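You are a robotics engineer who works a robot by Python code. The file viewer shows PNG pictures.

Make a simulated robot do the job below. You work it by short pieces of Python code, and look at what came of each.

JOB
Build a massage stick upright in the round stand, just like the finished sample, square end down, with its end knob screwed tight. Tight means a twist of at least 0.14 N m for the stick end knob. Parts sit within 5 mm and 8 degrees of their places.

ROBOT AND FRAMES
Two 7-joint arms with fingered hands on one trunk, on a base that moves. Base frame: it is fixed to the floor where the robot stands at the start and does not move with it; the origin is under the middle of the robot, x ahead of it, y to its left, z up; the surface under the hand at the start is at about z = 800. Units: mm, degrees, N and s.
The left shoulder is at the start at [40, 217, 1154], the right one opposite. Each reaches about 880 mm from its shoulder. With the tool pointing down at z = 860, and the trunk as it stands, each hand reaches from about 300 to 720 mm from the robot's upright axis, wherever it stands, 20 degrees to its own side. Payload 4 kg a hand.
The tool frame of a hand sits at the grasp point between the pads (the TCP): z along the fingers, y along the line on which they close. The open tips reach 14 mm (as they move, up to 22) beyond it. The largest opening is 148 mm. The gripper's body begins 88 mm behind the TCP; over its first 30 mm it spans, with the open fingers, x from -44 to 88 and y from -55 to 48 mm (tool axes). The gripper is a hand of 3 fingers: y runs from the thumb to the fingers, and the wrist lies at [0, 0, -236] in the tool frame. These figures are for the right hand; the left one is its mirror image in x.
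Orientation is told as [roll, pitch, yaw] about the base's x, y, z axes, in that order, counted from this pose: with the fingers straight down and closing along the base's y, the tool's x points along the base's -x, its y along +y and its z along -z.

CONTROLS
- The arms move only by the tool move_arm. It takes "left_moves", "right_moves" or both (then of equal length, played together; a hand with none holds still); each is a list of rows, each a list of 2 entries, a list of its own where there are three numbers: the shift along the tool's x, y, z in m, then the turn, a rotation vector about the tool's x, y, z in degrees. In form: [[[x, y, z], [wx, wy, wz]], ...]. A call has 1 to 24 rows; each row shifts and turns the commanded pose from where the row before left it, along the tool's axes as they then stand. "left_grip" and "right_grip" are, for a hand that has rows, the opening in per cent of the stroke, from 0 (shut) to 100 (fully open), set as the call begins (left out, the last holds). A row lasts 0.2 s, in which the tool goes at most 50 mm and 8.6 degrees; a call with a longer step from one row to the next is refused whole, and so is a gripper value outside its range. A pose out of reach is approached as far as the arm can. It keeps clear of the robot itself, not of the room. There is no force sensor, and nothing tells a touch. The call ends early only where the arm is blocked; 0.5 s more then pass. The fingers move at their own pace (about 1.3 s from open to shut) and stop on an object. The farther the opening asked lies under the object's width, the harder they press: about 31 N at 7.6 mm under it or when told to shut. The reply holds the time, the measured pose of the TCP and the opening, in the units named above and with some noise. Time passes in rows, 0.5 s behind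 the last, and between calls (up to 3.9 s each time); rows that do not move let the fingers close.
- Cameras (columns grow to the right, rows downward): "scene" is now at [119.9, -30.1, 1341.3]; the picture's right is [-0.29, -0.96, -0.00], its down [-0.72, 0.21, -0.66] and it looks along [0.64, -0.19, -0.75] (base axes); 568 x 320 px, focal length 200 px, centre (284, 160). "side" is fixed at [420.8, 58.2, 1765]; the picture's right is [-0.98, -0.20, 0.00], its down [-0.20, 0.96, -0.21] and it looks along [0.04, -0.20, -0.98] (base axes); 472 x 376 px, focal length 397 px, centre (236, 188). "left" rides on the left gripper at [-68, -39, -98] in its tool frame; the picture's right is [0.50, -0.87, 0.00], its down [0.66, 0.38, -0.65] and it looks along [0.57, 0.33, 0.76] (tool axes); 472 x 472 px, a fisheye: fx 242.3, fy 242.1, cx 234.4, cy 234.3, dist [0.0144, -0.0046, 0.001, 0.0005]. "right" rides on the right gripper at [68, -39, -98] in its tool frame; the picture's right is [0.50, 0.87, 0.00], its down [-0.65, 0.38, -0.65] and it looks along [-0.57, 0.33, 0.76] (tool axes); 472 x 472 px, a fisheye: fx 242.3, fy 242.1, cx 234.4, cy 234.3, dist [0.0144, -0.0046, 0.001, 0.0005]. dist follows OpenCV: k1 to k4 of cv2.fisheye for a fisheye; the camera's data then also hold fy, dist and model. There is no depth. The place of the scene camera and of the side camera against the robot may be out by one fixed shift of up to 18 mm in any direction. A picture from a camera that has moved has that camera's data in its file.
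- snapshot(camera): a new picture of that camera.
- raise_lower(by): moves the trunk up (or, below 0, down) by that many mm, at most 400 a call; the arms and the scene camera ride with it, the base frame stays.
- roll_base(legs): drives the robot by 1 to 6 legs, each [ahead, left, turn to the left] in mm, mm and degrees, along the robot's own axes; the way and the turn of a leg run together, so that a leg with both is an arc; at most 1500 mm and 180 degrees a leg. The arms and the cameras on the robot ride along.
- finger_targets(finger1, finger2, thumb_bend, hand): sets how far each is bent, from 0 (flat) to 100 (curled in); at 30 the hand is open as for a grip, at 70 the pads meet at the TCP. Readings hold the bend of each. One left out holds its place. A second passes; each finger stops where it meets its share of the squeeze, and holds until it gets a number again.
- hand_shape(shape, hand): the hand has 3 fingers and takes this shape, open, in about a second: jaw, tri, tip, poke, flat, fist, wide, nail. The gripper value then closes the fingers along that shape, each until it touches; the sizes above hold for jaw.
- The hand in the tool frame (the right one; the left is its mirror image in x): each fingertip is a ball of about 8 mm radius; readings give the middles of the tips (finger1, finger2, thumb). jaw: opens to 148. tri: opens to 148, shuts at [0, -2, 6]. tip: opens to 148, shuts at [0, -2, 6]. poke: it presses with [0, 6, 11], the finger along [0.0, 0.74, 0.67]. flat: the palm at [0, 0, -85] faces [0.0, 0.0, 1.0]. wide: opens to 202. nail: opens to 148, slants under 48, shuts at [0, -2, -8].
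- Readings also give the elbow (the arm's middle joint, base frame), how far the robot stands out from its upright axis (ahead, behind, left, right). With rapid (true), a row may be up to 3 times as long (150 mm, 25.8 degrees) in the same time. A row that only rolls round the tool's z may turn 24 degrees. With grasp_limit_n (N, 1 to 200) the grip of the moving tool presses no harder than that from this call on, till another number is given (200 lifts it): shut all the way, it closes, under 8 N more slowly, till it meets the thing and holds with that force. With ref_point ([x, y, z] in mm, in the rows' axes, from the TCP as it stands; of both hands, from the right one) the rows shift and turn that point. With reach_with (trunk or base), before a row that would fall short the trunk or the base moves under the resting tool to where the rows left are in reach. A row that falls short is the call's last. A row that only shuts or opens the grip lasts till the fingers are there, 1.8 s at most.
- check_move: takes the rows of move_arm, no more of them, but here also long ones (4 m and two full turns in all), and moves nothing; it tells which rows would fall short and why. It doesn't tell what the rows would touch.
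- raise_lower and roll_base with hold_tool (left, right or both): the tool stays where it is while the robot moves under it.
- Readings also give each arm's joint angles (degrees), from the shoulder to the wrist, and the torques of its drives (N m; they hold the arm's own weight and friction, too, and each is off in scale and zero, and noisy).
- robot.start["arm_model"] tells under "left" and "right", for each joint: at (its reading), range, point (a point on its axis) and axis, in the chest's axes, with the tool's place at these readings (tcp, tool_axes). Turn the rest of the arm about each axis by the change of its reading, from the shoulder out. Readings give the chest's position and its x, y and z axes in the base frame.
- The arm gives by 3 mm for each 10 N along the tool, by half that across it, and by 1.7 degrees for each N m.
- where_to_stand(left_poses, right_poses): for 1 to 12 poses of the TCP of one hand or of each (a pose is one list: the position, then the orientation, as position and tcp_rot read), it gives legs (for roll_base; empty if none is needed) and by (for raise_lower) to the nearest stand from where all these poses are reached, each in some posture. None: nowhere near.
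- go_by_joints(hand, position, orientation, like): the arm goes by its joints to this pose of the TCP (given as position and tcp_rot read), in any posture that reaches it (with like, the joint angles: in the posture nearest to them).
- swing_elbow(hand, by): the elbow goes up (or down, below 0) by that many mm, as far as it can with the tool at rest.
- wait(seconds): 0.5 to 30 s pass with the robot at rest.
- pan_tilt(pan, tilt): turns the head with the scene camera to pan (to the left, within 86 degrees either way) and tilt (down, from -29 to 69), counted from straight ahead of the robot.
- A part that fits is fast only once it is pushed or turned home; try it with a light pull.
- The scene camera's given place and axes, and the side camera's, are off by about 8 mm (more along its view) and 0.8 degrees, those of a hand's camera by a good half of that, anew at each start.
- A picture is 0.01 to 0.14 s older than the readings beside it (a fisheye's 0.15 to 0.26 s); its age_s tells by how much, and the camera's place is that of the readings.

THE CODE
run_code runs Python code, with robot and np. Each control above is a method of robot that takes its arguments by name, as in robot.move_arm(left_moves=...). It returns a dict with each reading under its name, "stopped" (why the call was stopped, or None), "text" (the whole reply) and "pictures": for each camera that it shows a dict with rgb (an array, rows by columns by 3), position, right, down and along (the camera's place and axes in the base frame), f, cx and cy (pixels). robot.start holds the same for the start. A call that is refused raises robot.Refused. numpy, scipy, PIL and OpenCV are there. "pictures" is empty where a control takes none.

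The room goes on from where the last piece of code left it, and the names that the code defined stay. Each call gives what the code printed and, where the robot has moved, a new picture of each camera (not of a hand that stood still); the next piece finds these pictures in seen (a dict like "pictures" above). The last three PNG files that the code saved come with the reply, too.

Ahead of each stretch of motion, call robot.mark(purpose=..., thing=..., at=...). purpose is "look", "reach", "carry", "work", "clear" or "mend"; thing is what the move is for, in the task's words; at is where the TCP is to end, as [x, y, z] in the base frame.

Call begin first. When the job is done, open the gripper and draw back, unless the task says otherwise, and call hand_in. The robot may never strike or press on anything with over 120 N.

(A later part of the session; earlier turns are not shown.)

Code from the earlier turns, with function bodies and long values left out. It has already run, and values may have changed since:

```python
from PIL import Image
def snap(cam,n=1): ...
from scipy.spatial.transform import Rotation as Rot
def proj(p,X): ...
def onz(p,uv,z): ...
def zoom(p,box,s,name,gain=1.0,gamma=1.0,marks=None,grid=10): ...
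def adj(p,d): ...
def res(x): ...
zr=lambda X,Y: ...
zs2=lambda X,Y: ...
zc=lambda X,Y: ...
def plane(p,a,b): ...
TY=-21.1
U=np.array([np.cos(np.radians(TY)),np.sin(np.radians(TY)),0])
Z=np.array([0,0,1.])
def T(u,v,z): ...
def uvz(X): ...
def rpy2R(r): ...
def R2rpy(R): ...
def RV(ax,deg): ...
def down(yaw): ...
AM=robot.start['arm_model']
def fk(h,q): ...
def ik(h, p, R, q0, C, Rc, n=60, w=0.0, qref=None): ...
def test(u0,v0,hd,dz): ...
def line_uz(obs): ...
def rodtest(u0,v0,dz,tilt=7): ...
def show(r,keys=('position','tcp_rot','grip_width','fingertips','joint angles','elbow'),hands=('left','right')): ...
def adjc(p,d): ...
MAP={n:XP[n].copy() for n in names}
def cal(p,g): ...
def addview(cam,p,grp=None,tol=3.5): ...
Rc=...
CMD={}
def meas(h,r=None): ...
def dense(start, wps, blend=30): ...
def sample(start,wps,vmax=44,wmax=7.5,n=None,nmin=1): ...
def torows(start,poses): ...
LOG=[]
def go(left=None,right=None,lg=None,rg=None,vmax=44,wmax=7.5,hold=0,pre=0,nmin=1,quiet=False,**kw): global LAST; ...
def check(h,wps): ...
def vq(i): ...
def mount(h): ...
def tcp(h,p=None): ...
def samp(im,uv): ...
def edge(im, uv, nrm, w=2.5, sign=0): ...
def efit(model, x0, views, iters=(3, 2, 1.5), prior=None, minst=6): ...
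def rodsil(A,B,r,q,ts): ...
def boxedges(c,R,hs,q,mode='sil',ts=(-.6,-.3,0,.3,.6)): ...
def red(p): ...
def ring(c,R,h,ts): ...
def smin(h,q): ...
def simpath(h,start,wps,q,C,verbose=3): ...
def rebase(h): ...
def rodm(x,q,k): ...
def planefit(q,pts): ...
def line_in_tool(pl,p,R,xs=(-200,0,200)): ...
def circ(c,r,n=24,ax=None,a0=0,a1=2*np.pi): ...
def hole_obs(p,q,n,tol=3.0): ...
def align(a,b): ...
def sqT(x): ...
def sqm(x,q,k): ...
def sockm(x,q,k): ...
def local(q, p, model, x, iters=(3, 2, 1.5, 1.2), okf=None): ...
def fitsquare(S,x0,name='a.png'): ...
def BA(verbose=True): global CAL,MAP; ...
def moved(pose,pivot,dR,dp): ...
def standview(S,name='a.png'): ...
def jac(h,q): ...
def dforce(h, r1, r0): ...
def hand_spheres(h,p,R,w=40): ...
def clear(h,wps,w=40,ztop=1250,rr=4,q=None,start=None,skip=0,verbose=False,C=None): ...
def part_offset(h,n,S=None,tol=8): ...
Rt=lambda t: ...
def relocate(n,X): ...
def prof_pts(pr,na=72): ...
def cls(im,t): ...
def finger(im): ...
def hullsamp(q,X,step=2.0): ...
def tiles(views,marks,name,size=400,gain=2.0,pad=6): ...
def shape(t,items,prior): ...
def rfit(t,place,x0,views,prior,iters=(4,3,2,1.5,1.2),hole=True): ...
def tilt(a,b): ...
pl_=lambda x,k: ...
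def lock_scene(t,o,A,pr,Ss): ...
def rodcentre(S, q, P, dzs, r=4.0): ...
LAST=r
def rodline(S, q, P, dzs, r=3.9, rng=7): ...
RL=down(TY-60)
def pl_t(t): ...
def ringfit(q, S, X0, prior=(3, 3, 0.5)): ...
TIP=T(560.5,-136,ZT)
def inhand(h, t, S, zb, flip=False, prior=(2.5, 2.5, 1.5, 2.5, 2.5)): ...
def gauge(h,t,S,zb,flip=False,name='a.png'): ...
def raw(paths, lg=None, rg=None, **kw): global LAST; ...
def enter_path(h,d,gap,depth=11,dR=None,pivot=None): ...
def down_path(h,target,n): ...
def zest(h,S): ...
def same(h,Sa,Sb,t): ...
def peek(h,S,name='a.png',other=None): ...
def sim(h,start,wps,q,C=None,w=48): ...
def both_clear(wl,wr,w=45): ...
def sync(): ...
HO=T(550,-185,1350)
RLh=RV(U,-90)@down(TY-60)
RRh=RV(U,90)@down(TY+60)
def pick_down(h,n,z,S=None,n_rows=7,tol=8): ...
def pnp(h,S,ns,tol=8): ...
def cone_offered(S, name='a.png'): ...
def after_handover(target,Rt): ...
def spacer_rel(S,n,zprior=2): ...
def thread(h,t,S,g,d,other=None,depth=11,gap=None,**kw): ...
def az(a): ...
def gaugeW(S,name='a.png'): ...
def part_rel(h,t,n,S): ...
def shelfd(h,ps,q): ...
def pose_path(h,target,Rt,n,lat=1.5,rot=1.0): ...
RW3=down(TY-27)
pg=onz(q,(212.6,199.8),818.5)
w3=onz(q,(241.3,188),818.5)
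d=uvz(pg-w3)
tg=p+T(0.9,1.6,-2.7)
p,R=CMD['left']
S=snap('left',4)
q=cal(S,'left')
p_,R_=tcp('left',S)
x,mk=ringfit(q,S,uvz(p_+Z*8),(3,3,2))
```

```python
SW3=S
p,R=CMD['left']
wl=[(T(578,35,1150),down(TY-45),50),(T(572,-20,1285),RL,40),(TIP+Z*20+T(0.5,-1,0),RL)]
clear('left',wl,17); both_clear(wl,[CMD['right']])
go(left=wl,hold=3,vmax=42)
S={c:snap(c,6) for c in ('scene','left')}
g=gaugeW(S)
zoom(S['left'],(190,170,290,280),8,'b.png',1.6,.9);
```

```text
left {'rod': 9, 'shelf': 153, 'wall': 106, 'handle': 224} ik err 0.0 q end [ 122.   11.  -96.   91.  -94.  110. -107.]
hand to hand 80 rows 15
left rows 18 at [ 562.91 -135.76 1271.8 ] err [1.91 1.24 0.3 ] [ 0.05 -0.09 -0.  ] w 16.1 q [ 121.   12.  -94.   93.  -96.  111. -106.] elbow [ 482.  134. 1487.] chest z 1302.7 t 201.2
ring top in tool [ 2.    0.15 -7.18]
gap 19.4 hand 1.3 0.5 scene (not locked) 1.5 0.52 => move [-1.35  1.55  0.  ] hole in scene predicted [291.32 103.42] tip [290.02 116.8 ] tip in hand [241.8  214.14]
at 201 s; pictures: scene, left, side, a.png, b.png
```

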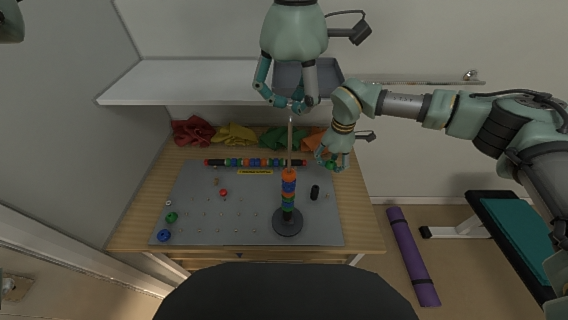

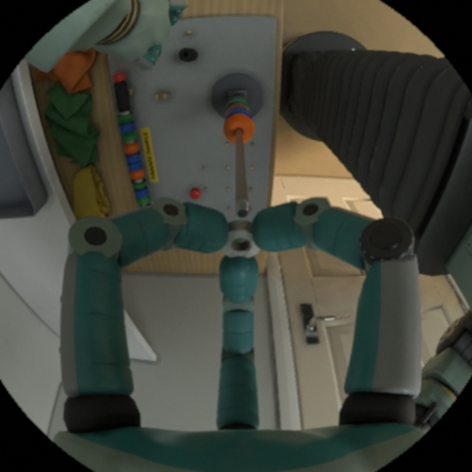

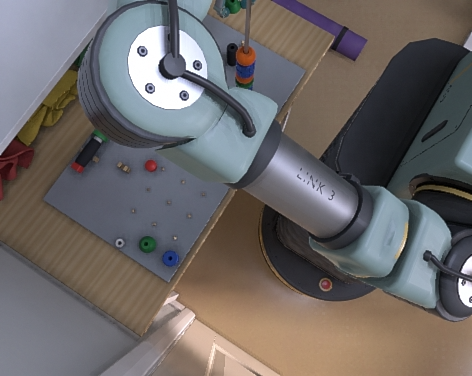

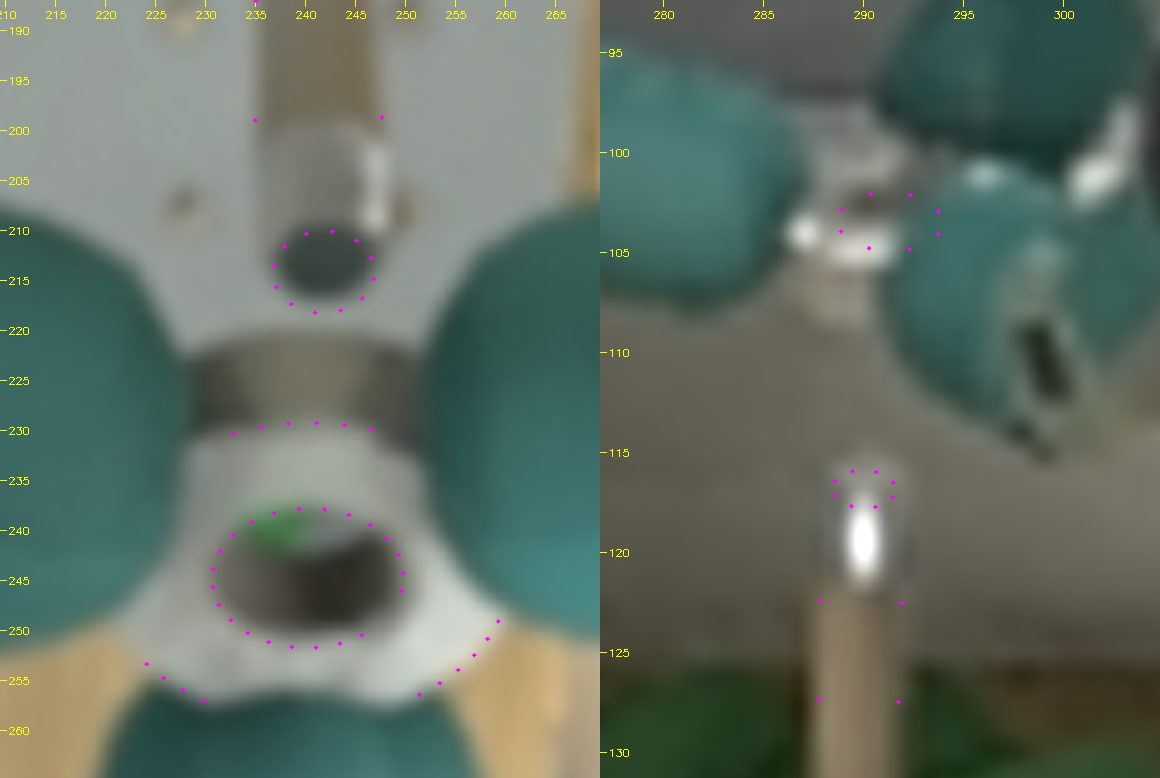

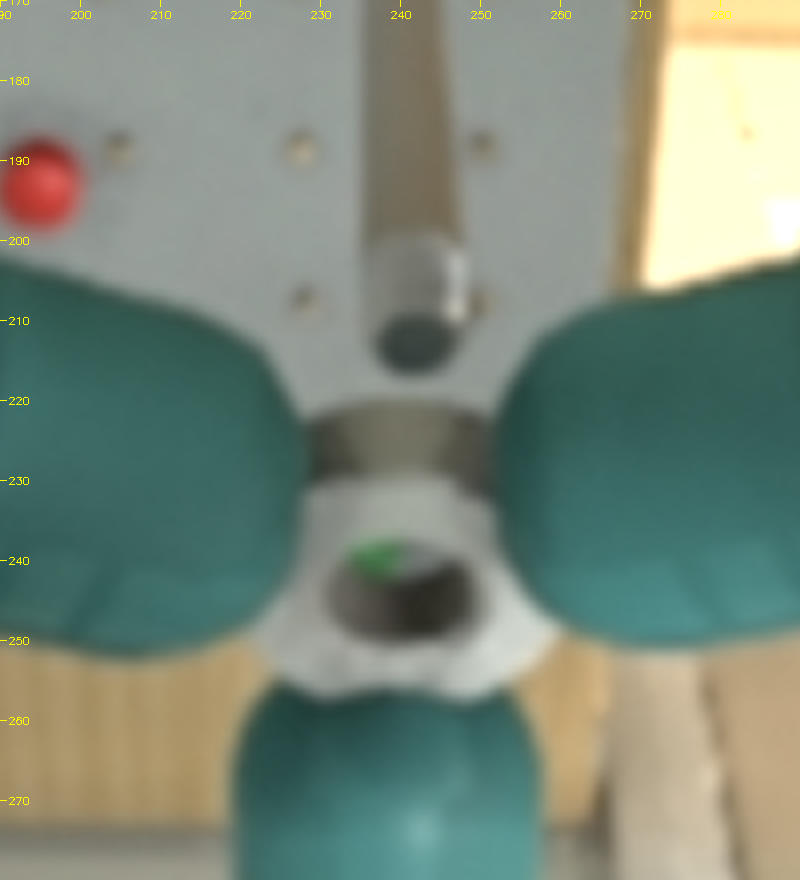

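```python
P1=enter_path('left',T(-1.35,0.65,0),19.8,10)
raw({'left':P1+[P1[-1]]})
S2={c:snap(c,4) for c in ('scene','left')}
a=zoom(S2['left'],(190,170,290,280),7,None,1.6,.9); b=zoom(S2['scene'],(272,100,312,140),19.25,None,1.5,.9,grid=5); Image.fromarray(np.hstack([a[:769],b[:769]])).save('a.png')
```

```text
left at [ 559.88 -137.35 1241.8 ] err [ 0.23 -1.    0.1 ] w 15.3 q [ 118.   12.  -95.   96.  -97.  108. -102.] elbow [ 492.  135. 1472.] t 202.9
at 203 s; pictures: scene, left, side, a.png
```

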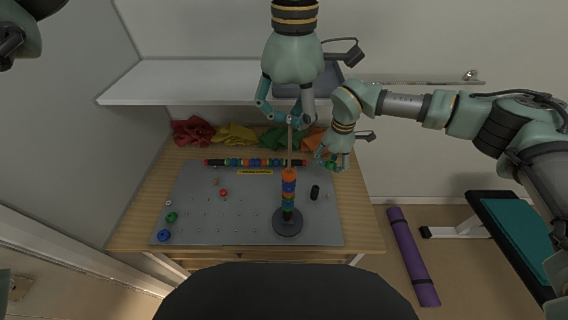

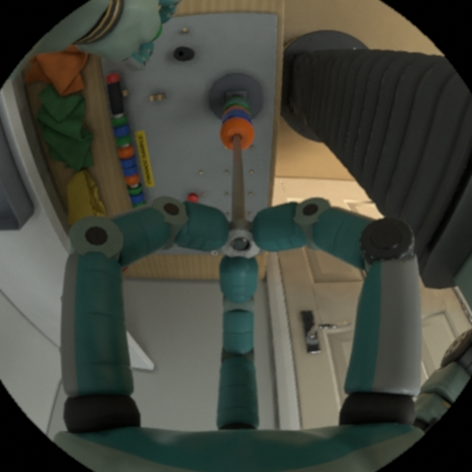

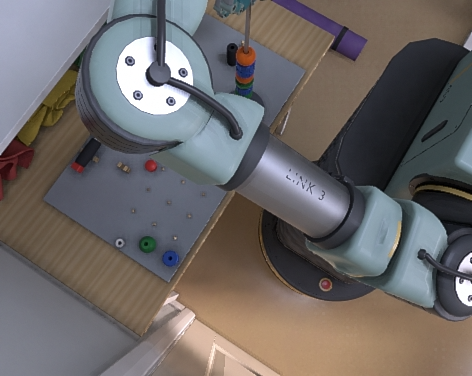

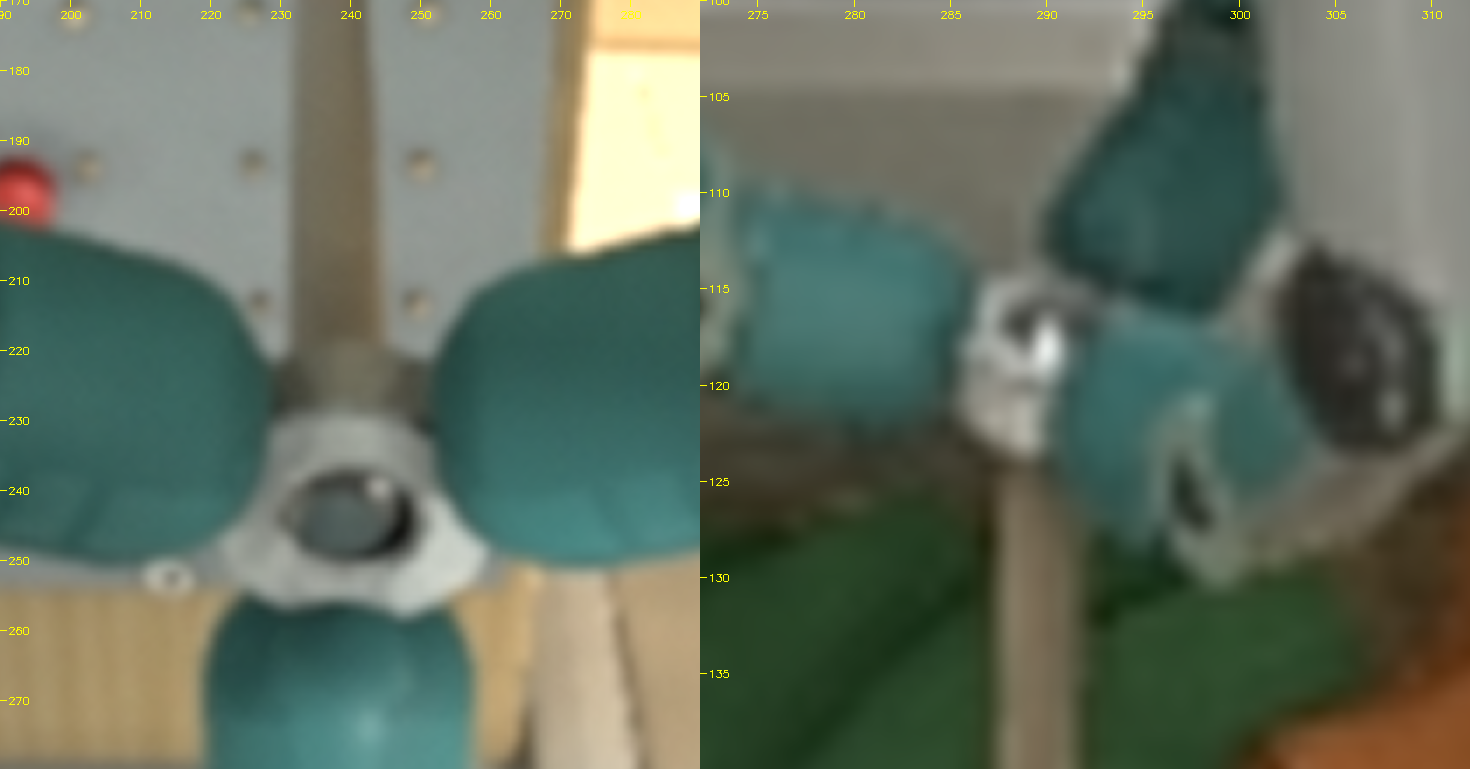

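```python
pl,Rl=CMD['left']
raw({'left':[(pl+U*0.4-Z*z,Rl) for z in (4,11,20,28,33)]})
robot.mark(purpose='clear',thing='white spacer',at=[float(x) for x in CMD['left'][0]])
raw({'left':[CMD['left']]*3},lg=32.3)
S4=snap('scene',3); zoom(S4,(250,100,330,240),6,'a.png',1.5,.9)
q0=np.array(LAST['left_joint angles']); pl,Rl=CMD['left']
for ps in (0,-30,-60,-90,-120,-150):
    wl=[(pl+T(0,85,4),Rl,25),(T(540,150,1100),down(TY+(ps-60)/2),60),(T(500,270,862),down(TY+ps),0),(T(500,270,815),down(TY+ps))]
    print(ps,sim('left',CMD['left'],wl,q0))
print(LAST['text'])
```

```text
left at [ 560.58 -135.26 1209.3 ] err [0.53 1.09 0.6 ] w 15.9 q [115.  13. -96. 100. -99. 104. -98.] elbow [ 498.  142. 1455.] t 204.5
left at [ 560.45 -135.2  1209.4 ] err [0.4  1.15 0.7 ] w 48.2 q [115.  13. -95. 100. -99. 104. -98.] elbow [ 498.  142. 1455.] t 206.1
0 (array([  70.59,   64.82, -114.9 ,  102.99, -127.81,   60.39,  -58.49]), {'err': 0.02, 'smin': 0.29, 'lim': 21.68, 'ev': 418.3, 'handle': 208.13, 'rod': 15.15, 'chest': 268.96}, array([ 337.,  407., 1232.]))
-30 (array([  72.77,   64.35, -117.99,  102.99, -126.98,   58.9 ,  -87.41]), {'err': 0.02, 'smin': 0.28, 'lim': 21.68, 'ev': 417.43, 'handle': 212.76, 'rod': 15.15, 'chest': 272.39}, array([ 341.,  406., 1236.]))
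-60 (array([  74.85,   63.84, -120.99,  102.99, -126.17,   57.4 , -116.33]), {'err': 0.02, 'smin': 0.28, 'lim': 21.68, 'ev': 416.44, 'handle': 217.41, 'rod': 15.15, 'chest': 275.91}, array([ 345.,  405., 1240.]))
-90 (array([  76.84,   63.28, -123.91,  102.99, -125.36,   55.9 , -145.25]), {'err': 0.02, 'smin': 0.27, 'lim': 21.68, 'ev': 415.33, 'handle': 222.09, 'rod': 15.15, 'chest': 279.52}, array([ 350.,  403., 1245.]))
-120 (array([  87.28,   58.68, -140.44,  102.99, -120.56,   46.14, -168.2 ]), {'err': 0.02, 'smin': 0.23, 'lim': 1.0, 'ev': 411.97, 'handle': 252.31, 'rod': 15.15, 'chest': 288.68}, array([ 377.,  390., 1271.]))
-150 (array([  97.45,   52.1 , -146.  ,  102.82, -107.4 ,   33.4 , -171.  ]), {'err': 133.34, 'smin': 0.17, 'lim': 1.0, 'ev': 391.14, 'handle': 300.64, 'rod': 15.09, 'chest': 315.0}, array([ 411.,  366., 1310.]))
t: 206.1
left_position: [474.2, -327.9, 1209.4]
left_tcp_rot: [0.1, 0.0, -81.1]
left_grip_width: 48.2
left_shape: nail
left_bend: [61.0, 61.0, 49.0]
left_fingertips: [[-28.4, 15.9, -8.6], [26.8, 15.9, -8.2], [0.6, -32.0, -7.2]]
left_joint angles: [114.8, 12.9, -95.4, 99.7, -99.3, 104.5, -97.9]
left_joint torques: [19.94, 0.77, 4.03, -4.82, -0.28, 0.14, 0.17]
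left_elbow: [515.5, -46.8, 1455.4]
right_position: [536.0, -502.0, 986.1]
right_tcp_rot: [-2.1, -1.7, 39.0]
right_grip_width: 34.3
right_shape: jaw
right_bend: [61.0, 61.0, 61.0]
right_fingertips: [[22.1, 13.3, 5.5], [-22.7, 12.9, 6.2], [0.5, -22.7, 4.8]]
right_joint angles: [85.3, 29.1, -97.1, 88.4, -124.6, 94.2, 61.9]
right_joint torques: [20.04, 0.52, 7.64, 0.39, -0.04, -0.09, 0.08]
right_elbow: [288.3, -644.2, 1271.2]
left joints allow a turn about the tool's z of: [70.0, -300.0]
trunk travel left (down, up): [-469.0, 37.0]
robot x, y, heading: [73.0, -165.8, -21.2]
stands out: [613.0, 276.0, 324.0, 440.0]
chest position: [80.7, -170.1, 1302.7]
chest axes: [[0.9325, -0.3611, -0.005], [0.3611, 0.9325, 0.0007], [0.0045, -0.0024, 1.0]]
head pan, tilt: [0.0, 47.9]
at 206 s; pictures: scene, left, side, a.png
```

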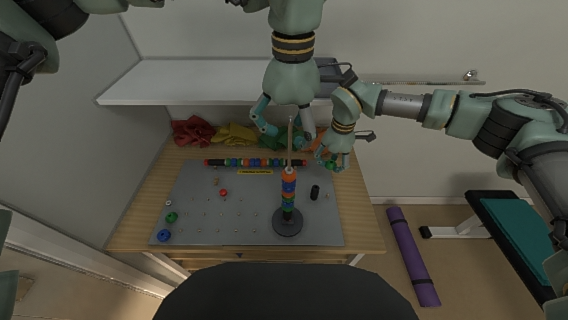

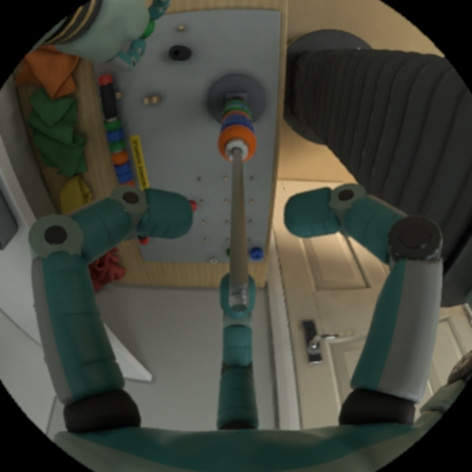

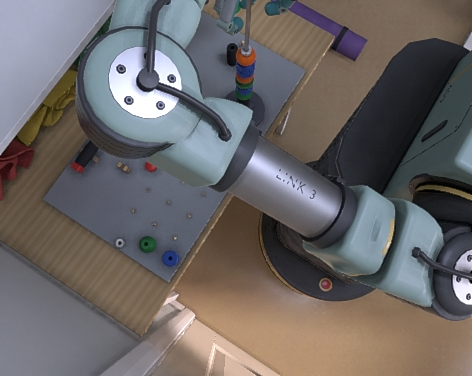

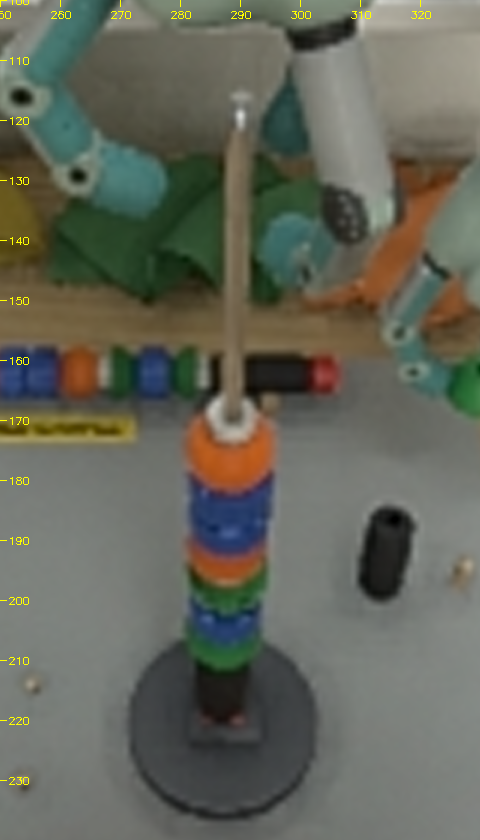

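```python
def swing(h,q,by):
    C=np.array(LAST['chest position']); x,Rx,pts,axs=fk(h,q); p=Rc@x+C; R=Rc@Rx; z0=(Rc@pts[3]+C)[2]; q=np.array(q,float)
    for it in range(400):
        x,Rx,pts,axs=fk(h,q); J=np.r_[np.cross(axs,x-pts).T/300,axs.T]; n=np.linalg.svd(J)[2][-1]
        dz=(Rc@fk(h,q+n*.1)[2][3])[2]-(Rc@pts[3])[2]; q=q+n*np.sign(dz*by)*1.0
        q,e,a,P=ik(h,p,R,q,C,Rc,n=5)
        if abs(P[3][2]-z0)>=abs(by) or abs(dz)<1e-3: break
    return q,uvz(P[3]).round()
print(AM['left']['range'])
MID=(T(535,130,990),RL)
wl=[(pl+T(0,85,4),Rl,25),(T(552,60,1170),RL,50),MID]
q1,o,e=sim('left',CMD['left'],wl,q0); print(q1,o,e)
for by in (50,70,90):
    q2,e2=swing('left',q1,by); print('swing',by,q2.round(),e2)
    PB=(T(500,270,815),RL); q3,o,e=sim('left',MID,[(T(500,270,865),RL,0),PB],q2); print(' B3',q3.round(),o,e)
    HV=(TIP+Z*44,RL); q4,o,e=sim('left',PB,[(PB[0]+Z*45,RL,20),(T(560,90,1130),RL,60),(T(572,-50,1312),RL,40),HV],q3); print(' hover',q4.round(),o,e)
    PG=(T(566,273,808),down(TY-30)); q5,o,e=sim('left',HV,[(TIP-Z*40,RL,0),(TIP+T(0,90,-36),RL,25),(T(566,150,1100),RL,50),(PG[0]+Z*50,PG[1],0),PG],q4); print(' G1',q5.round(),o,e)
    q6,o,e=sim('left',PG,[(PG[0]+Z*45,PG[1],20),(T(615,60,1050),down(TY-40),60),(T(570,-50,1330),RV(U,-50)@down(TY-55),50),(HO,RLh)],q5); print(' HO',q6.round(),o,e)
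```

```text
[[-66.0, 170.0], [-23.0, 147.0], [-147.0, 147.0], [2.0, 144.0], [-164.0, 164.0], [-164.0, 164.0], [-172.0, 172.0]]
[  95.62   53.27 -113.63  121.58 -122.13   85.5  -105.97] {'err': 0.01, 'smin': 0.38, 'lim': 21.54, 'ev': 364.48, 'handle': 306.57, 'rod': 14.97, 'chest': 357.23} [ 412.  364. 1315.]
swing 50 [ 108.   48. -132.  122. -114.   71.  -99.] [ 425.  345. 1366.]
 B3 [  86.   59. -139.  103. -121.   47. -109.] {'err': 0.01, 'smin': 0.23, 'lim': 7.37, 'ev': 404.86, 'handle': 248.57, 'rod': 165.18, 'chest': 301.35} [ 373.  392. 1267.]
 hover [ 133.    9. -109.   89.  -77.   99. -111.] {'err': 0.03, 'smin': 0.25, 'lim': 7.37, 'ev': 403.37, 'handle': 260.1, 'rod': 35.89, 'chest': 303.93} [ 444.  117. 1547.]
 G1 [  83.   52. -134.   88. -107.   48.  -93.] {'err': 0.02, 'smin': 0.22, 'lim': 10.42, 'ev': 380.11, 'handle': 248.5, 'rod': 15.54, 'chest': 337.46} [ 408.  364. 1255.]
 HO [  86.   42.  -75.  120.  -45.   20. -110.] {'err': 0.02, 'smin': 0.23, 'lim': 11.79, 'ev': 373.81, 'handle': 259.56, 'rod': 31.19, 'chest': 346.17} [ 463.  310. 1291.]
swing 70 [ 112.   45. -138.  122. -110.   65.  -97.] [ 431.  334. 1386.]
 B3 [  89.   58. -143.  103. -120.   44. -107.] {'err': 0.01, 'smin': 0.22, 'lim': 2.84, 'ev': 400.33, 'handle': 258.61, 'rod': 165.18, 'chest': 308.91} [ 382.  387. 1276.]
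 hover [ 137.    7. -116.   89.  -70.   94. -113.] {'err': 0.02, 'smin': 0.23, 'lim': 2.79, 'ev': 398.63, 'handle': 269.7, 'rod': 35.89, 'chest': 311.48} [ 428.  108. 1564.]
 G1 [  87.   50. -142.   88. -101.   42.  -91.] {'err': 0.02, 'smin': 0.2, 'lim': 3.32, 'ev': 370.96, 'handle': 267.0, 'rod': 15.54, 'chest': 343.13} [ 421.  355. 1268.]
 HO [  89.   42.  -80.  120.  -35.   17. -119.] {'err': 0.02, 'smin': 0.21, 'lim': 4.09, 'ev': 364.01, 'handle': 277.82, 'rod': 31.19, 'chest': 341.56} [ 462.  312. 1306.]
swing 90 [ 116.   42. -144.  122. -107.   58.  -95.] [ 437.  320. 1405.]
 B3 [  90.   57. -146.  103. -119.   42. -106.] {'err': 0.01, 'smin': 0.21, 'lim': 1.0, 'ev': 398.22, 'handle': 263.46, 'rod': 165.18, 'chest': 312.18} [ 387.  384. 1279.]
 hover [ 141.    6. -121.   89.  -64.   90. -115.] {'err': 0.02, 'smin': 0.22, 'lim': 1.02, 'ev': 396.52, 'handle': 274.04, 'rod': 35.89, 'chest': 314.6} [ 415.   98. 1577.]
 G1 [  89.   48. -145.   88.  -99.   40.  -90.] {'err': 0.02, 'smin': 0.19, 'lim': 1.01, 'ev': 367.28, 'handle': 274.97, 'rod': 15.54, 'chest': 344.3} [ 427.  350. 1273.]
 HO [  91.   43.  -83.  120.  -27.   16. -125.] {'err': 0.02, 'smin': 0.2, 'lim': 1.35, 'ev': 359.77, 'handle': 285.25, 'rod': 31.19, 'chest': 335.0} [ 461.  313. 1314.]
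at 206 s; pictures: none, as the robot has not moved
```

```python
sd=snap('side',2); qsd=cal(sd,'side')
for px in [(105,345),(125,360),(93,315),(140,362)]:
    print(px,uvz(onz(qsd,px,1200)).round(),uvz(onz(qsd,px,1170)).round())
print(uvz(np.array([521.5,152.3,1213.1])),proj(qsd,np.array([521.5,152.3,1213.1])))
def simb(h,start,wps,q,dC=np.zeros(3),turn=0):
    global Rc
    C0=np.array(LAST['chest position']); R0=Rc.copy(); B=np.r_[LAST['robot x, y, heading'][:2],0]; Rz=RV(Z,turn) if turn else np.eye(3)
    try:
        LAST['chest position']=B+Rz@(C0-B)+dC; Rc=Rz@R0
        q,_,_,_=ik(h,start[0],start[1],q,np.array(LAST['chest position']),Rc)
        return sim(h,start,wps,q)
    finally:
        LAST['chest position']=C0; Rc=R0
for dC,turn in [((0,0,0),0),((0,0,35),0),((0,-60,0),0),((0,-90,0),0),((-50,0,0),0),((-40,-50,0),0),((0,0,0),12),((0,0,0),-12)]:
    wl_=[(pl+T(0,85,4),Rl,25),(T(540,110,1000),RL,60),(T(500,270,862),RL,0),(T(500,270,815),RL)]
    print(dC,turn,simb('left',CMD['left'],wl_,q0,T(*dC),turn))
sc=snap('scene',3); qs=cal(sc,'scene1'); mk=[]
for u in (300,350,400,450,500):
    for z in (0,200,400,600,800,1000): mk.append(T(u,460,z))
zoom(sc,(0,120,200,320),4.5,'a.png',1.3,.9,marks=proj(qs,np.array(mk)),grid=20)
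zoom(sd,(40,230,300,376),4.5,'b.png',1.0,1.1,marks=proj(qsd,np.array(mk)),grid=20);
```

```text
(105, 345) [ 454.  389. 1200.] [ 459.  399. 1170.]
(125, 360) [ 420.  390. 1200.] [ 423.  400. 1170.]
(93, 315) [ 491.  367. 1200.] [ 497.  375. 1170.]
(140, 362) [ 402.  382. 1200.] [ 404.  390. 1170.]
[ 431.71  329.83 1213.1 ] [[142.45 316.3 ]]
(0, 0, 0) 0 (array([  74.98,   63.81, -121.18,  102.99, -126.12,   57.31, -116.26]), {'err': 0.02, 'smin': 0.28, 'lim': 22.17, 'ev': 415.69, 'handle': 217.71, 'rod': 13.68, 'chest': 276.57}, array([ 346.,  405., 1241.]))
(0, 0, 35) 0 (array([  70.22,   60.62, -121.11,   97.69, -125.73,   52.22, -114.55]), {'err': 0.02, 'smin': 0.25, 'lim': 23.17, 'ev': 407.0, 'handle': 234.02, 'rod': 13.68, 'chest': 288.37}, array([ 356.,  394., 1256.]))
(0, -60, 0) 0 (array([  75.34,   68.11, -121.49,   95.88, -117.59,   53.91, -129.45]), {'err': 0.02, 'smin': 0.26, 'lim': 22.84, 'ev': 368.12, 'handle': 228.91, 'rod': 13.68, 'chest': 249.69}, array([ 323.,  358., 1248.]))
(0, -90, 0) 0 (array([  75.52,   69.56, -121.85,   91.54, -112.51,   52.46, -136.69]), {'err': 0.02, 'smin': 0.25, 'lim': 23.74, 'ev': 341.87, 'handle': 238.24, 'rod': 13.68, 'chest': 240.23}, array([ 314.,  332., 1250.]))
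(-50, 0, 0) 0 (array([  74.64,   58.57, -117.71,   93.07, -118.69,   58.68, -124.37]), {'err': 0.02, 'smin': 0.28, 'lim': 28.91, 'ev': 397.7, 'handle': 210.52, 'rod': 13.68, 'chest': 257.83}, array([ 324.,  386., 1234.]))
(-40, -50, 0) 0 (array([  74.54,   62.96, -118.28,   89.33, -113.73,   56.25, -133.34]), {'err': 0.02, 'smin': 0.26, 'lim': 28.38, 'ev': 362.91, 'handle': 222.31, 'rod': 13.68, 'chest': 241.9}, array([ 311.,  352., 1239.]))
(0, 0, 0) 12 (array([  75.56,   48.1 , -117.85,   94.34, -122.18,   62.03, -124.77]), {'err': 0.02, 'smin': 0.29, 'lim': 24.79, 'ev': 404.09, 'handle': 200.7, 'rod': 13.68, 'chest': 256.69}, array([ 319.,  394., 1224.]))
(0, 0, 0) -12 (array([  76.98,   78.57, -129.65,  109.14, -129.45,   49.91, -107.82]), {'err': 0.02, 'smin': 0.24, 'lim': 12.66, 'ev': 415.61, 'handle': 244.67, 'rod': 13.68, 'chest': 292.67}, array([ 376.,  402., 1263.]))
at 206 s; pictures: a.png, b.png
```

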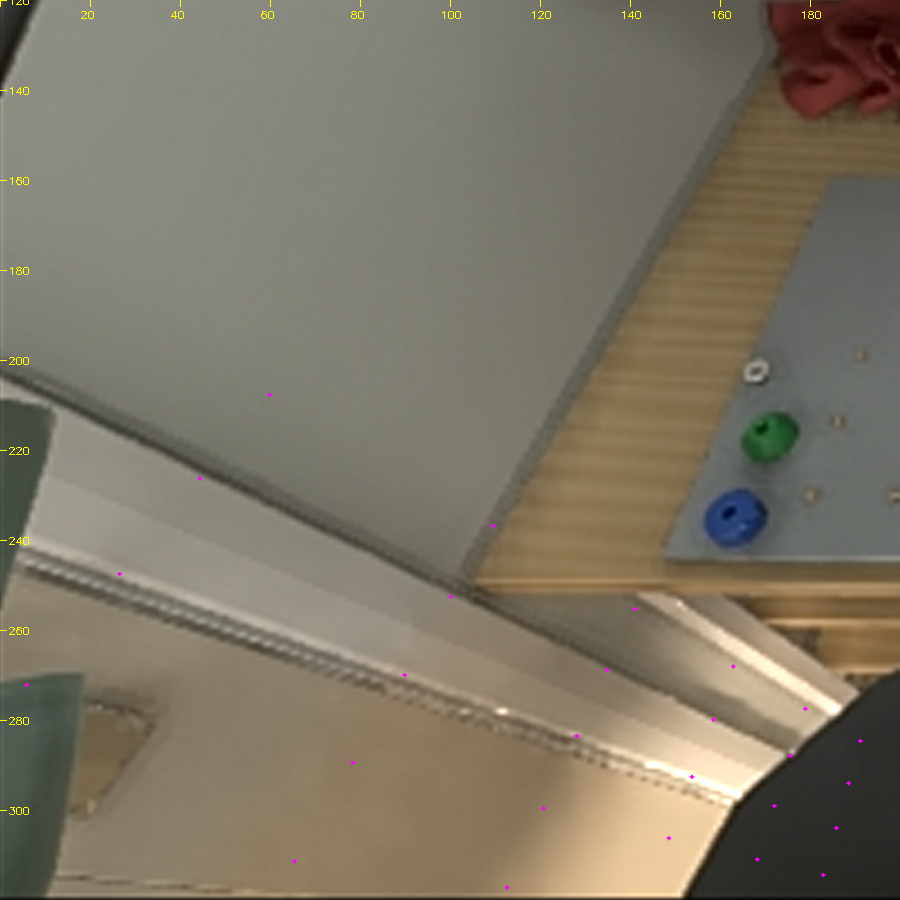

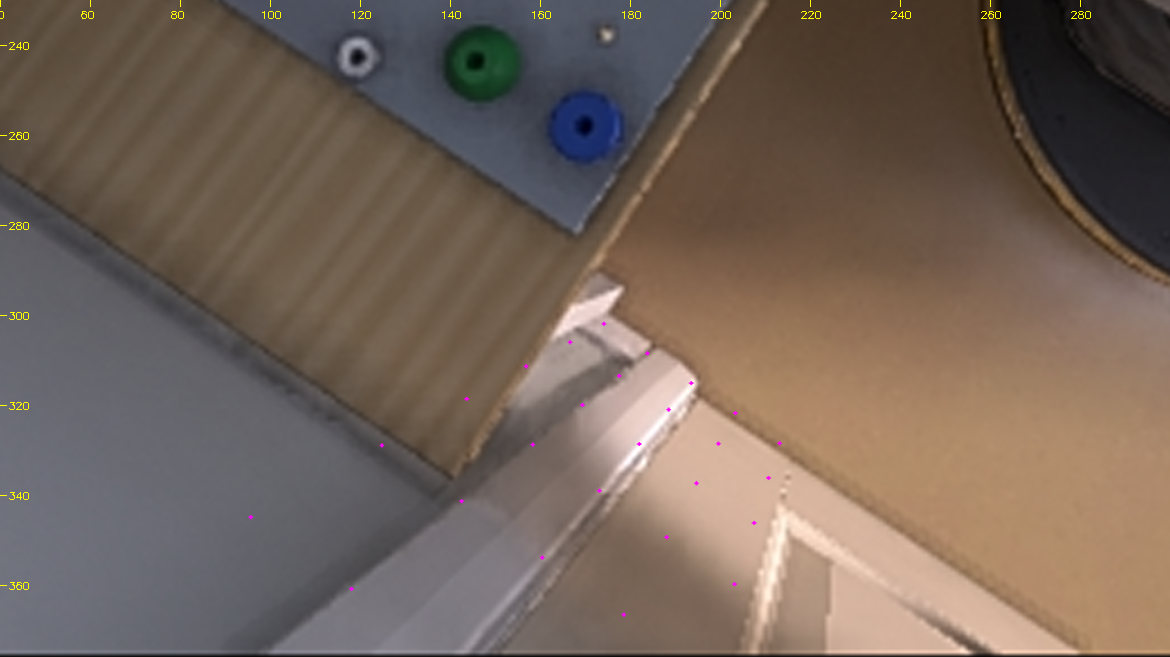

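```python
for px in [(418,303),(388,212),(421,231),(470,232)]: print(px,uvz(onz(qs,px,30)).round())
dC=T(0,-85,0); RL2=down(TY-49); R71=down(TY+71); HO2=HO+dC
MID=(T(560,50,1060),down(TY-55))
wl=[(pl+T(0,85,4),Rl,25),(T(562,30,1190),RL,40),MID]
q1,o,e=sim('left',CMD['left'],wl,q0); print(q1.round(),o,e); clear('left',wl,48)
PB=(T(500,270,815),RL2); q3,o,e=simb('left',MID,[(T(510,230,900),RL2,40),(T(500,270,862),RL2,0),PB],q1,dC); print(' B3',q3.round(),o,e)
HV=(TIP+Z*44,RL2); q4,o,e=simb('left',PB,[(PB[0]+Z*45,RL2,20),(T(560,70,1130),RL2,60),(T(565,-45,1312),RL2,40),HV],q3,dC); print(' hover',q4.round(),o,e)
PG=(T(566,273,808),down(TY-30)); q5,o,e=simb('left',HV,[(TIP-Z*40,RL2,0),(TIP-Z*36+az(101)*90,RL2,25),(T(560,110,1080),RL2,50),(PG[0]+Z*50,PG[1],0),PG],q4,dC); print(' G1',q5.round(),o,e)
q6,o,e=simb('left',PG,[(PG[0]+Z*45,PG[1],20),(T(600,60,1080),down(TY-40),60),(T(570,-70,1340),RV(U,-50)@down(TY-55),50),(HO2,RLh)],q5,dC); print(' HO',q6.round(),o,e)
PW=(T(622,305,810),down(TY-30)); q7,o,e=simb('left',PG,[(PG[0]+Z*45,PG[1],20),(PW[0]+Z*45,PW[1],20),PW],q5,dC); print(' W4',q7.round(),o,e)
PK=(T(668,111,820),down(TY-30)); q8,o,e=simb('left',PG,[(PG[0]+Z*45,PG[1],20),(PK[0]+Z*45,PK[1],20),PK],q5,dC); print(' knob',q8.round(),o,e)
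qr=np.array(LAST['right_joint angles']); st=(CMD['right'][0]+dC,CMD['right'][1])
q9,o,e=simb('right',st,[(T(635,-270,1130),R71,50),(T(600,-225,1325),R71,40),(TIP+Z*52,R71)],qr,dC); print(' right hover',q9.round(),o,e)
print(Rot.from_matrix(RLh).as_rotvec(),uvz(RLh.T),uvz(RRh.T))
```

```text
(418, 303) [ 418. -924.   30.]
(388, 212) [1005. -942.   30.]
(421, 231) [  855. -1135.    30.]
(470, 232) [  853. -1494.    30.]
[ 101.   41. -107.  118. -114.   93.  -97.] {'err': 0.01, 'smin': 0.39, 'lim': 26.14, 'ev': 305.32, 'handle': 370.87, 'rod': 14.67, 'chest': 400.24} [ 463.  305. 1354.]
left {'rod': 14, 'shelf': 167, 'wall': 88, 'handle': 307} ik err 0.0 q end [ 101.   41. -107.  118. -114.   93.  -97.]
 B3 [  75.   69. -121.   92. -114.   53. -125.] {'err': 0.02, 'smin': 0.25, 'lim': 25.71, 'ev': 346.23, 'handle': 235.94, 'rod': 88.28, 'chest': 241.66} [ 315.  336. 1249.]
 hover [ 124.   24.  -96.   98.  -96.  115. -103.] {'err': 0.03, 'smin': 0.27, 'lim': 25.61, 'ev': 347.12, 'handle': 245.31, 'rod': 34.97, 'chest': 240.99} [ 459.  122. 1496.]
 G1 [  71.   61. -114.   77. -106.   57. -117.] {'err': 0.02, 'smin': 0.25, 'lim': 25.89, 'ev': 329.35, 'handle': 226.95, 'rod': 14.96, 'chest': 283.13} [ 358.  309. 1227.]
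 HO [  82.   41.  -70.  120.  -56.   23. -102.] {'err': 0.03, 'smin': 0.2, 'lim': 24.48, 'ev': 322.81, 'handle': 235.42, 'rod': 37.94, 'chest': 291.19} [ 465.  220. 1272.]
 W4 [  69.   53. -110.   55.  -95.   62. -136.] {'err': 0.0, 'smin': 0.2, 'lim': 32.54, 'ev': 319.14, 'handle': 230.09, 'rod': 310.4, 'chest': 294.58} [ 396.  277. 1208.]
 knob [  74.   39. -112.   69. -109.   66. -105.] {'err': 0.01, 'smin': 0.26, 'lim': 32.32, 'ev': 318.52, 'handle': 233.0, 'rod': 200.28, 'chest': 296.28} [ 458.  212. 1210.]
 right hover [ 119.    0.  -86.   78. -105.  123.   57.] {'err': 0.01, 'smin': 0.31, 'lim': 23.04, 'ev': -400.21, 'handle': 940.83, 'rod': 40.47, 'chest': 430.71} [ 490. -400. 1481.]
[ 1.26  1.47 -1.83] [[-0.5   0.   -0.87]
 [ 0.87  0.   -0.5 ]
 [ 0.   -1.   -0.  ]] [[-0.5  -0.   -0.87]
 [-0.87 -0.    0.5 ]
 [-0.    1.   -0.  ]]
at 206 s; pictures: none, as the robot has not moved
```

```python
robot.mark(purpose='reach',thing='blue roller',at=[float(x) for x in T(500,270,815)])
go(left=wl,vmax=42)
r=robot.roll_base(legs=[[0,-85,0]],hold_tool='left'); print(r['text']); LAST=r
for h in ('left','right'):
    p,R=meas(h); print(h,uvz(p),uvz(p-CMD[h][0]),uvz(np.degrees(Rot.from_matrix(R@CMD[h][1].T).as_rotvec())))
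```

```text
left rows 9 at [ 560.51   49.07 1059.7 ] err [ 0.51 -0.93 -0.3 ] [-0.07 -0.42 -0.2 ] w 48.2 q [ 102.   41. -107.  119. -115.   93.  -96.] elbow [ 461.  306. 1356.] chest z 1301.6 t 209.3
t: 211.8
left_position: [541.4, -152.2, 1059.5]
left_tcp_rot: [0.2, -0.3, -76.2]
left_grip_width: 48.2
left_shape: nail
left_bend: [61.0, 61.0, 49.0]
left_fingertips: [[-28.4, 15.9, -8.6], [26.8, 15.9, -8.2], [0.6, -32.0, -7.2]]
left_joint angles: [104.8, 53.3, -111.0, 118.7, -114.7, 92.8, -109.3]
left_joint torques: [17.56, -1.98, 4.14, -2.8, -0.21, 0.16, 0.17]
left_elbow: [479.7, 117.3, 1356.6]
right_position: [507.8, -577.0, 987.1]
right_tcp_rot: [-2.2, -1.7, 39.2]
right_grip_width: 34.0
right_shape: jaw
right_bend: [61.0, 61.0, 61.0]
right_fingertips: [[22.7, 12.8, 5.4], [-21.6, 12.8, 6.7], [0.5, -22.7, 4.8]]
right_joint angles: [85.3, 29.1, -97.1, 88.3, -124.5, 94.1, 61.9]
right_joint torques: [20.43, 0.38, 7.45, 0.65, -0.07, -0.05, 0.11]
right_elbow: [259.3, -721.8, 1272.9]
trunk travel left (down, up): [-473.0, 33.0]
robot x, y, heading: [42.0, -247.2, -21.2]
stands out: [613.0, 276.0, 567.0, 437.0]
chest position: [51.1, -245.3, 1302.2]
chest axes: [[0.933, -0.3599, -0.0048], [0.3599, 0.933, -0.0013], [0.0049, -0.0005, 1.0]]
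head pan, tilt: [0.0, 47.9]
left [ 559.89   52.91 1059.5 ] [-0.11  2.91 -0.5 ] [-0.13 -0.34 -0.1 ]
right [ 681.47 -355.51  987.1 ] [ -0.53 -80.51   2.1 ] [0.37 0.25 0.28]
at 212 s; pictures: scene, right, left, side
```

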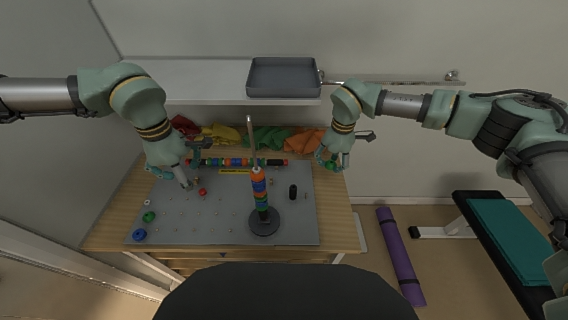

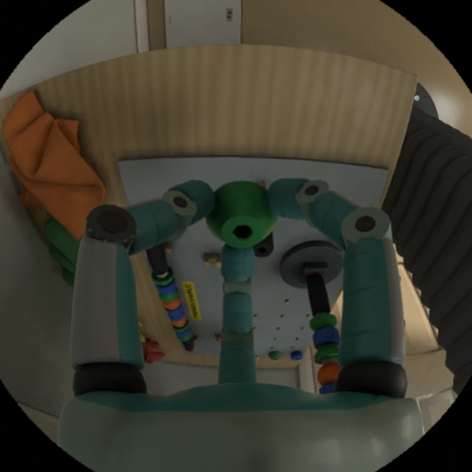

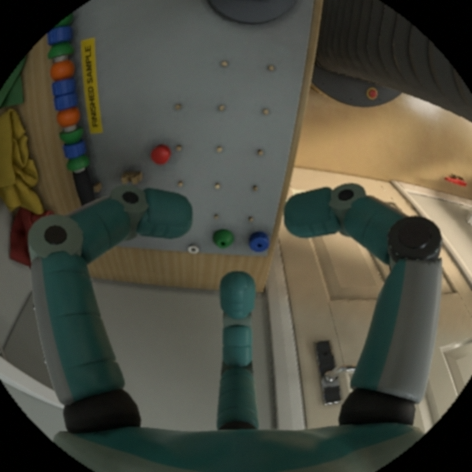

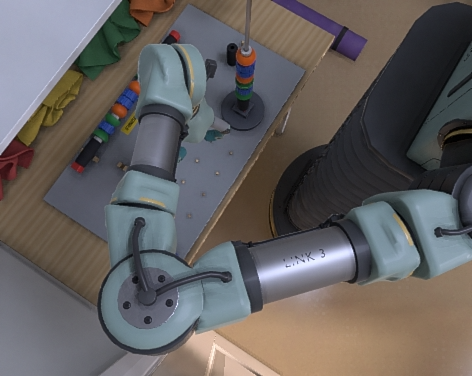

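```python
S={c:snap(c,6) for c in ('right','scene','left')}
for h in ('left','right'):
    p,R=tcp(h,S[h]); print(h,uvz(p),uvz(p-CMD[h][0]))
for n in ('B3','G1','W4'): part_offset('left',n,S['left'],6)
print(LAST['robot x, y, heading'])
qs=cal(S['scene'],'scene1')
zoom(S['scene'],(120,100,340,250),6,'a.png',1.3,.9,marks=proj(qs,np.array([TIP]+[MAP[n] for n in ('B3','G1','W4','K1')])),grid=20)
CMD['left']=(CMD['left'][0]+T(-0.3,2.5,-0.3),CMD['left'][1]); CMD['right']=(CMD['right'][0]+T(-0.5,-81,1),CMD['right'][1]); LOG.clear()
Rc=np.array(LAST['chest axes']).T; print(Rc)
```

```text
left [ 561.1    53.51 1058.98] [ 1.1   3.51 -1.02]
right [ 681.35 -355.67  984.89] [ -0.65 -80.67  -0.11]
B3 seen [500.52 269.25 831.38] map [499.86 269.54 831.38]
G1 seen [566.73 272.6  829.57] map [566.34 273.05 829.57]
not found W4
[42.0, -247.2, -21.2]
[[ 0.93  0.36  0.  ]
 [-0.36  0.93 -0.  ]
 [-0.   -0.    1.  ]]
at 212 s; pictures: a.png
```

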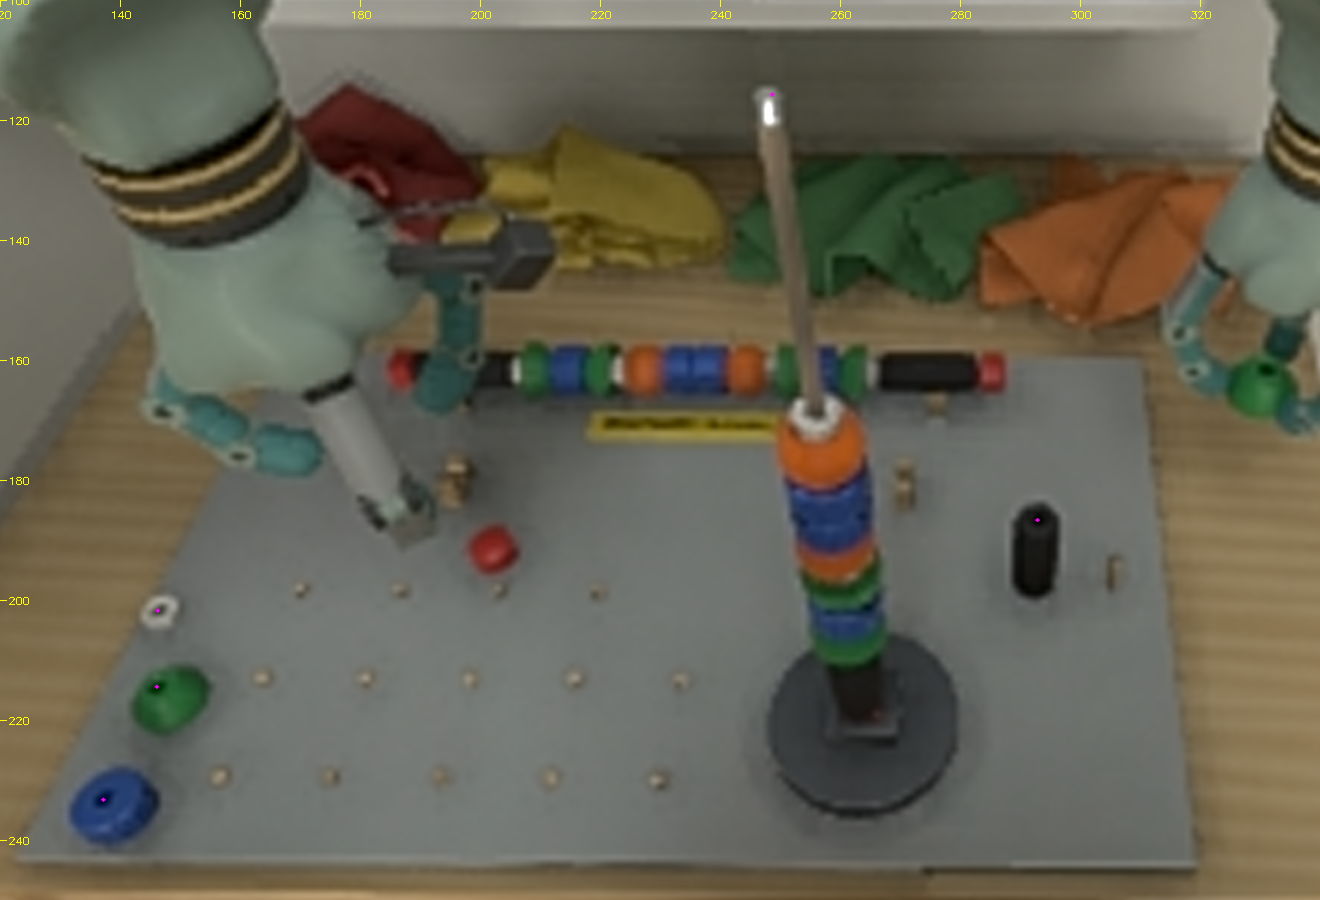

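```python
RB=down(TY-70)
wl=[(T(520,190,920),down(TY-65),60),(T(500.3,269.5,864),RB)]
wr=[(T(640,-285,1150),down(TY+66),60),(T(595,-215,1322),R71,40),(TIP+Z*(11.5+40)+T(1,-1.5,0),R71)]
print(sim('left',CMD['left'],wl,np.array(LAST['left_joint angles']))); clear('right',wr,36); both_clear(wl,wr)
robot.mark(purpose='carry',thing='green cone roller',at=[float(x) for x in wr[-1][0]])
go(left=wl,right=wr,hold=3)
S={c:snap(c,4) for c in ('right','scene','left')}
g=gauge('right','G',S,11.5)
rel=part_rel('left','B','B3',S['left'])
```

```text
(array([  84.52,   73.43, -123.29,   99.21, -115.91,   61.37, -147.03]), {'err': 0.01, 'smin': 0.29, 'lim': 23.71, 'ev': 350.61, 'handle': 255.63, 'rod': 87.66, 'chest': 241.63}, array([ 297.,  351., 1273.]))
right {'rod': 39, 'shelf': 64, 'wall': 524, 'handle': 878} ik err 0.0 q end [ 119.    1.  -86.   78. -105.  123.   57.]
hand to hand 262 rows 13
left rows 15 at [502.98 269.01 862.1 ] err [ 2.68 -0.49 -1.9 ] [-0.09 -0.03  0.1 ] w 48.2 q [  83.   74. -121.  100. -117.   62. -147.] elbow [ 293.  351. 1271.] chest z 1301.7 t 215.8
right rows 15 at [ 562.05 -139.63 1303.7 ] err [ 0.55 -2.13  0.7 ] [0.35 0.41 0.3 ] w 33.9 q [ 119.    2.  -87.   79. -104.  122.   57.] elbow [ 487. -407. 1485.] chest z 1301.7 t 215.8
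part [ 560.23 -140.38 1290.29    0.66   -0.57] res 0.14 in tool [-0.92  2.22 12.61]
scene shift [-1.44 -0.6 ] 0.04939881568004429
gap 39.1 hand 0.4 -0.004 0.44 [-0.97 -0.24  0.  ] scene 4.6 0.003 0.54 => move [-1.52  4.38  0.  ]
B3 seen [500.47 268.35 831.38] map [499.86 269.54 831.38]
foot from the TCP [ -2.73  -0.   -52.8 ] 0.19
at 216 s; pictures: scene, right, left, side, a.png
```

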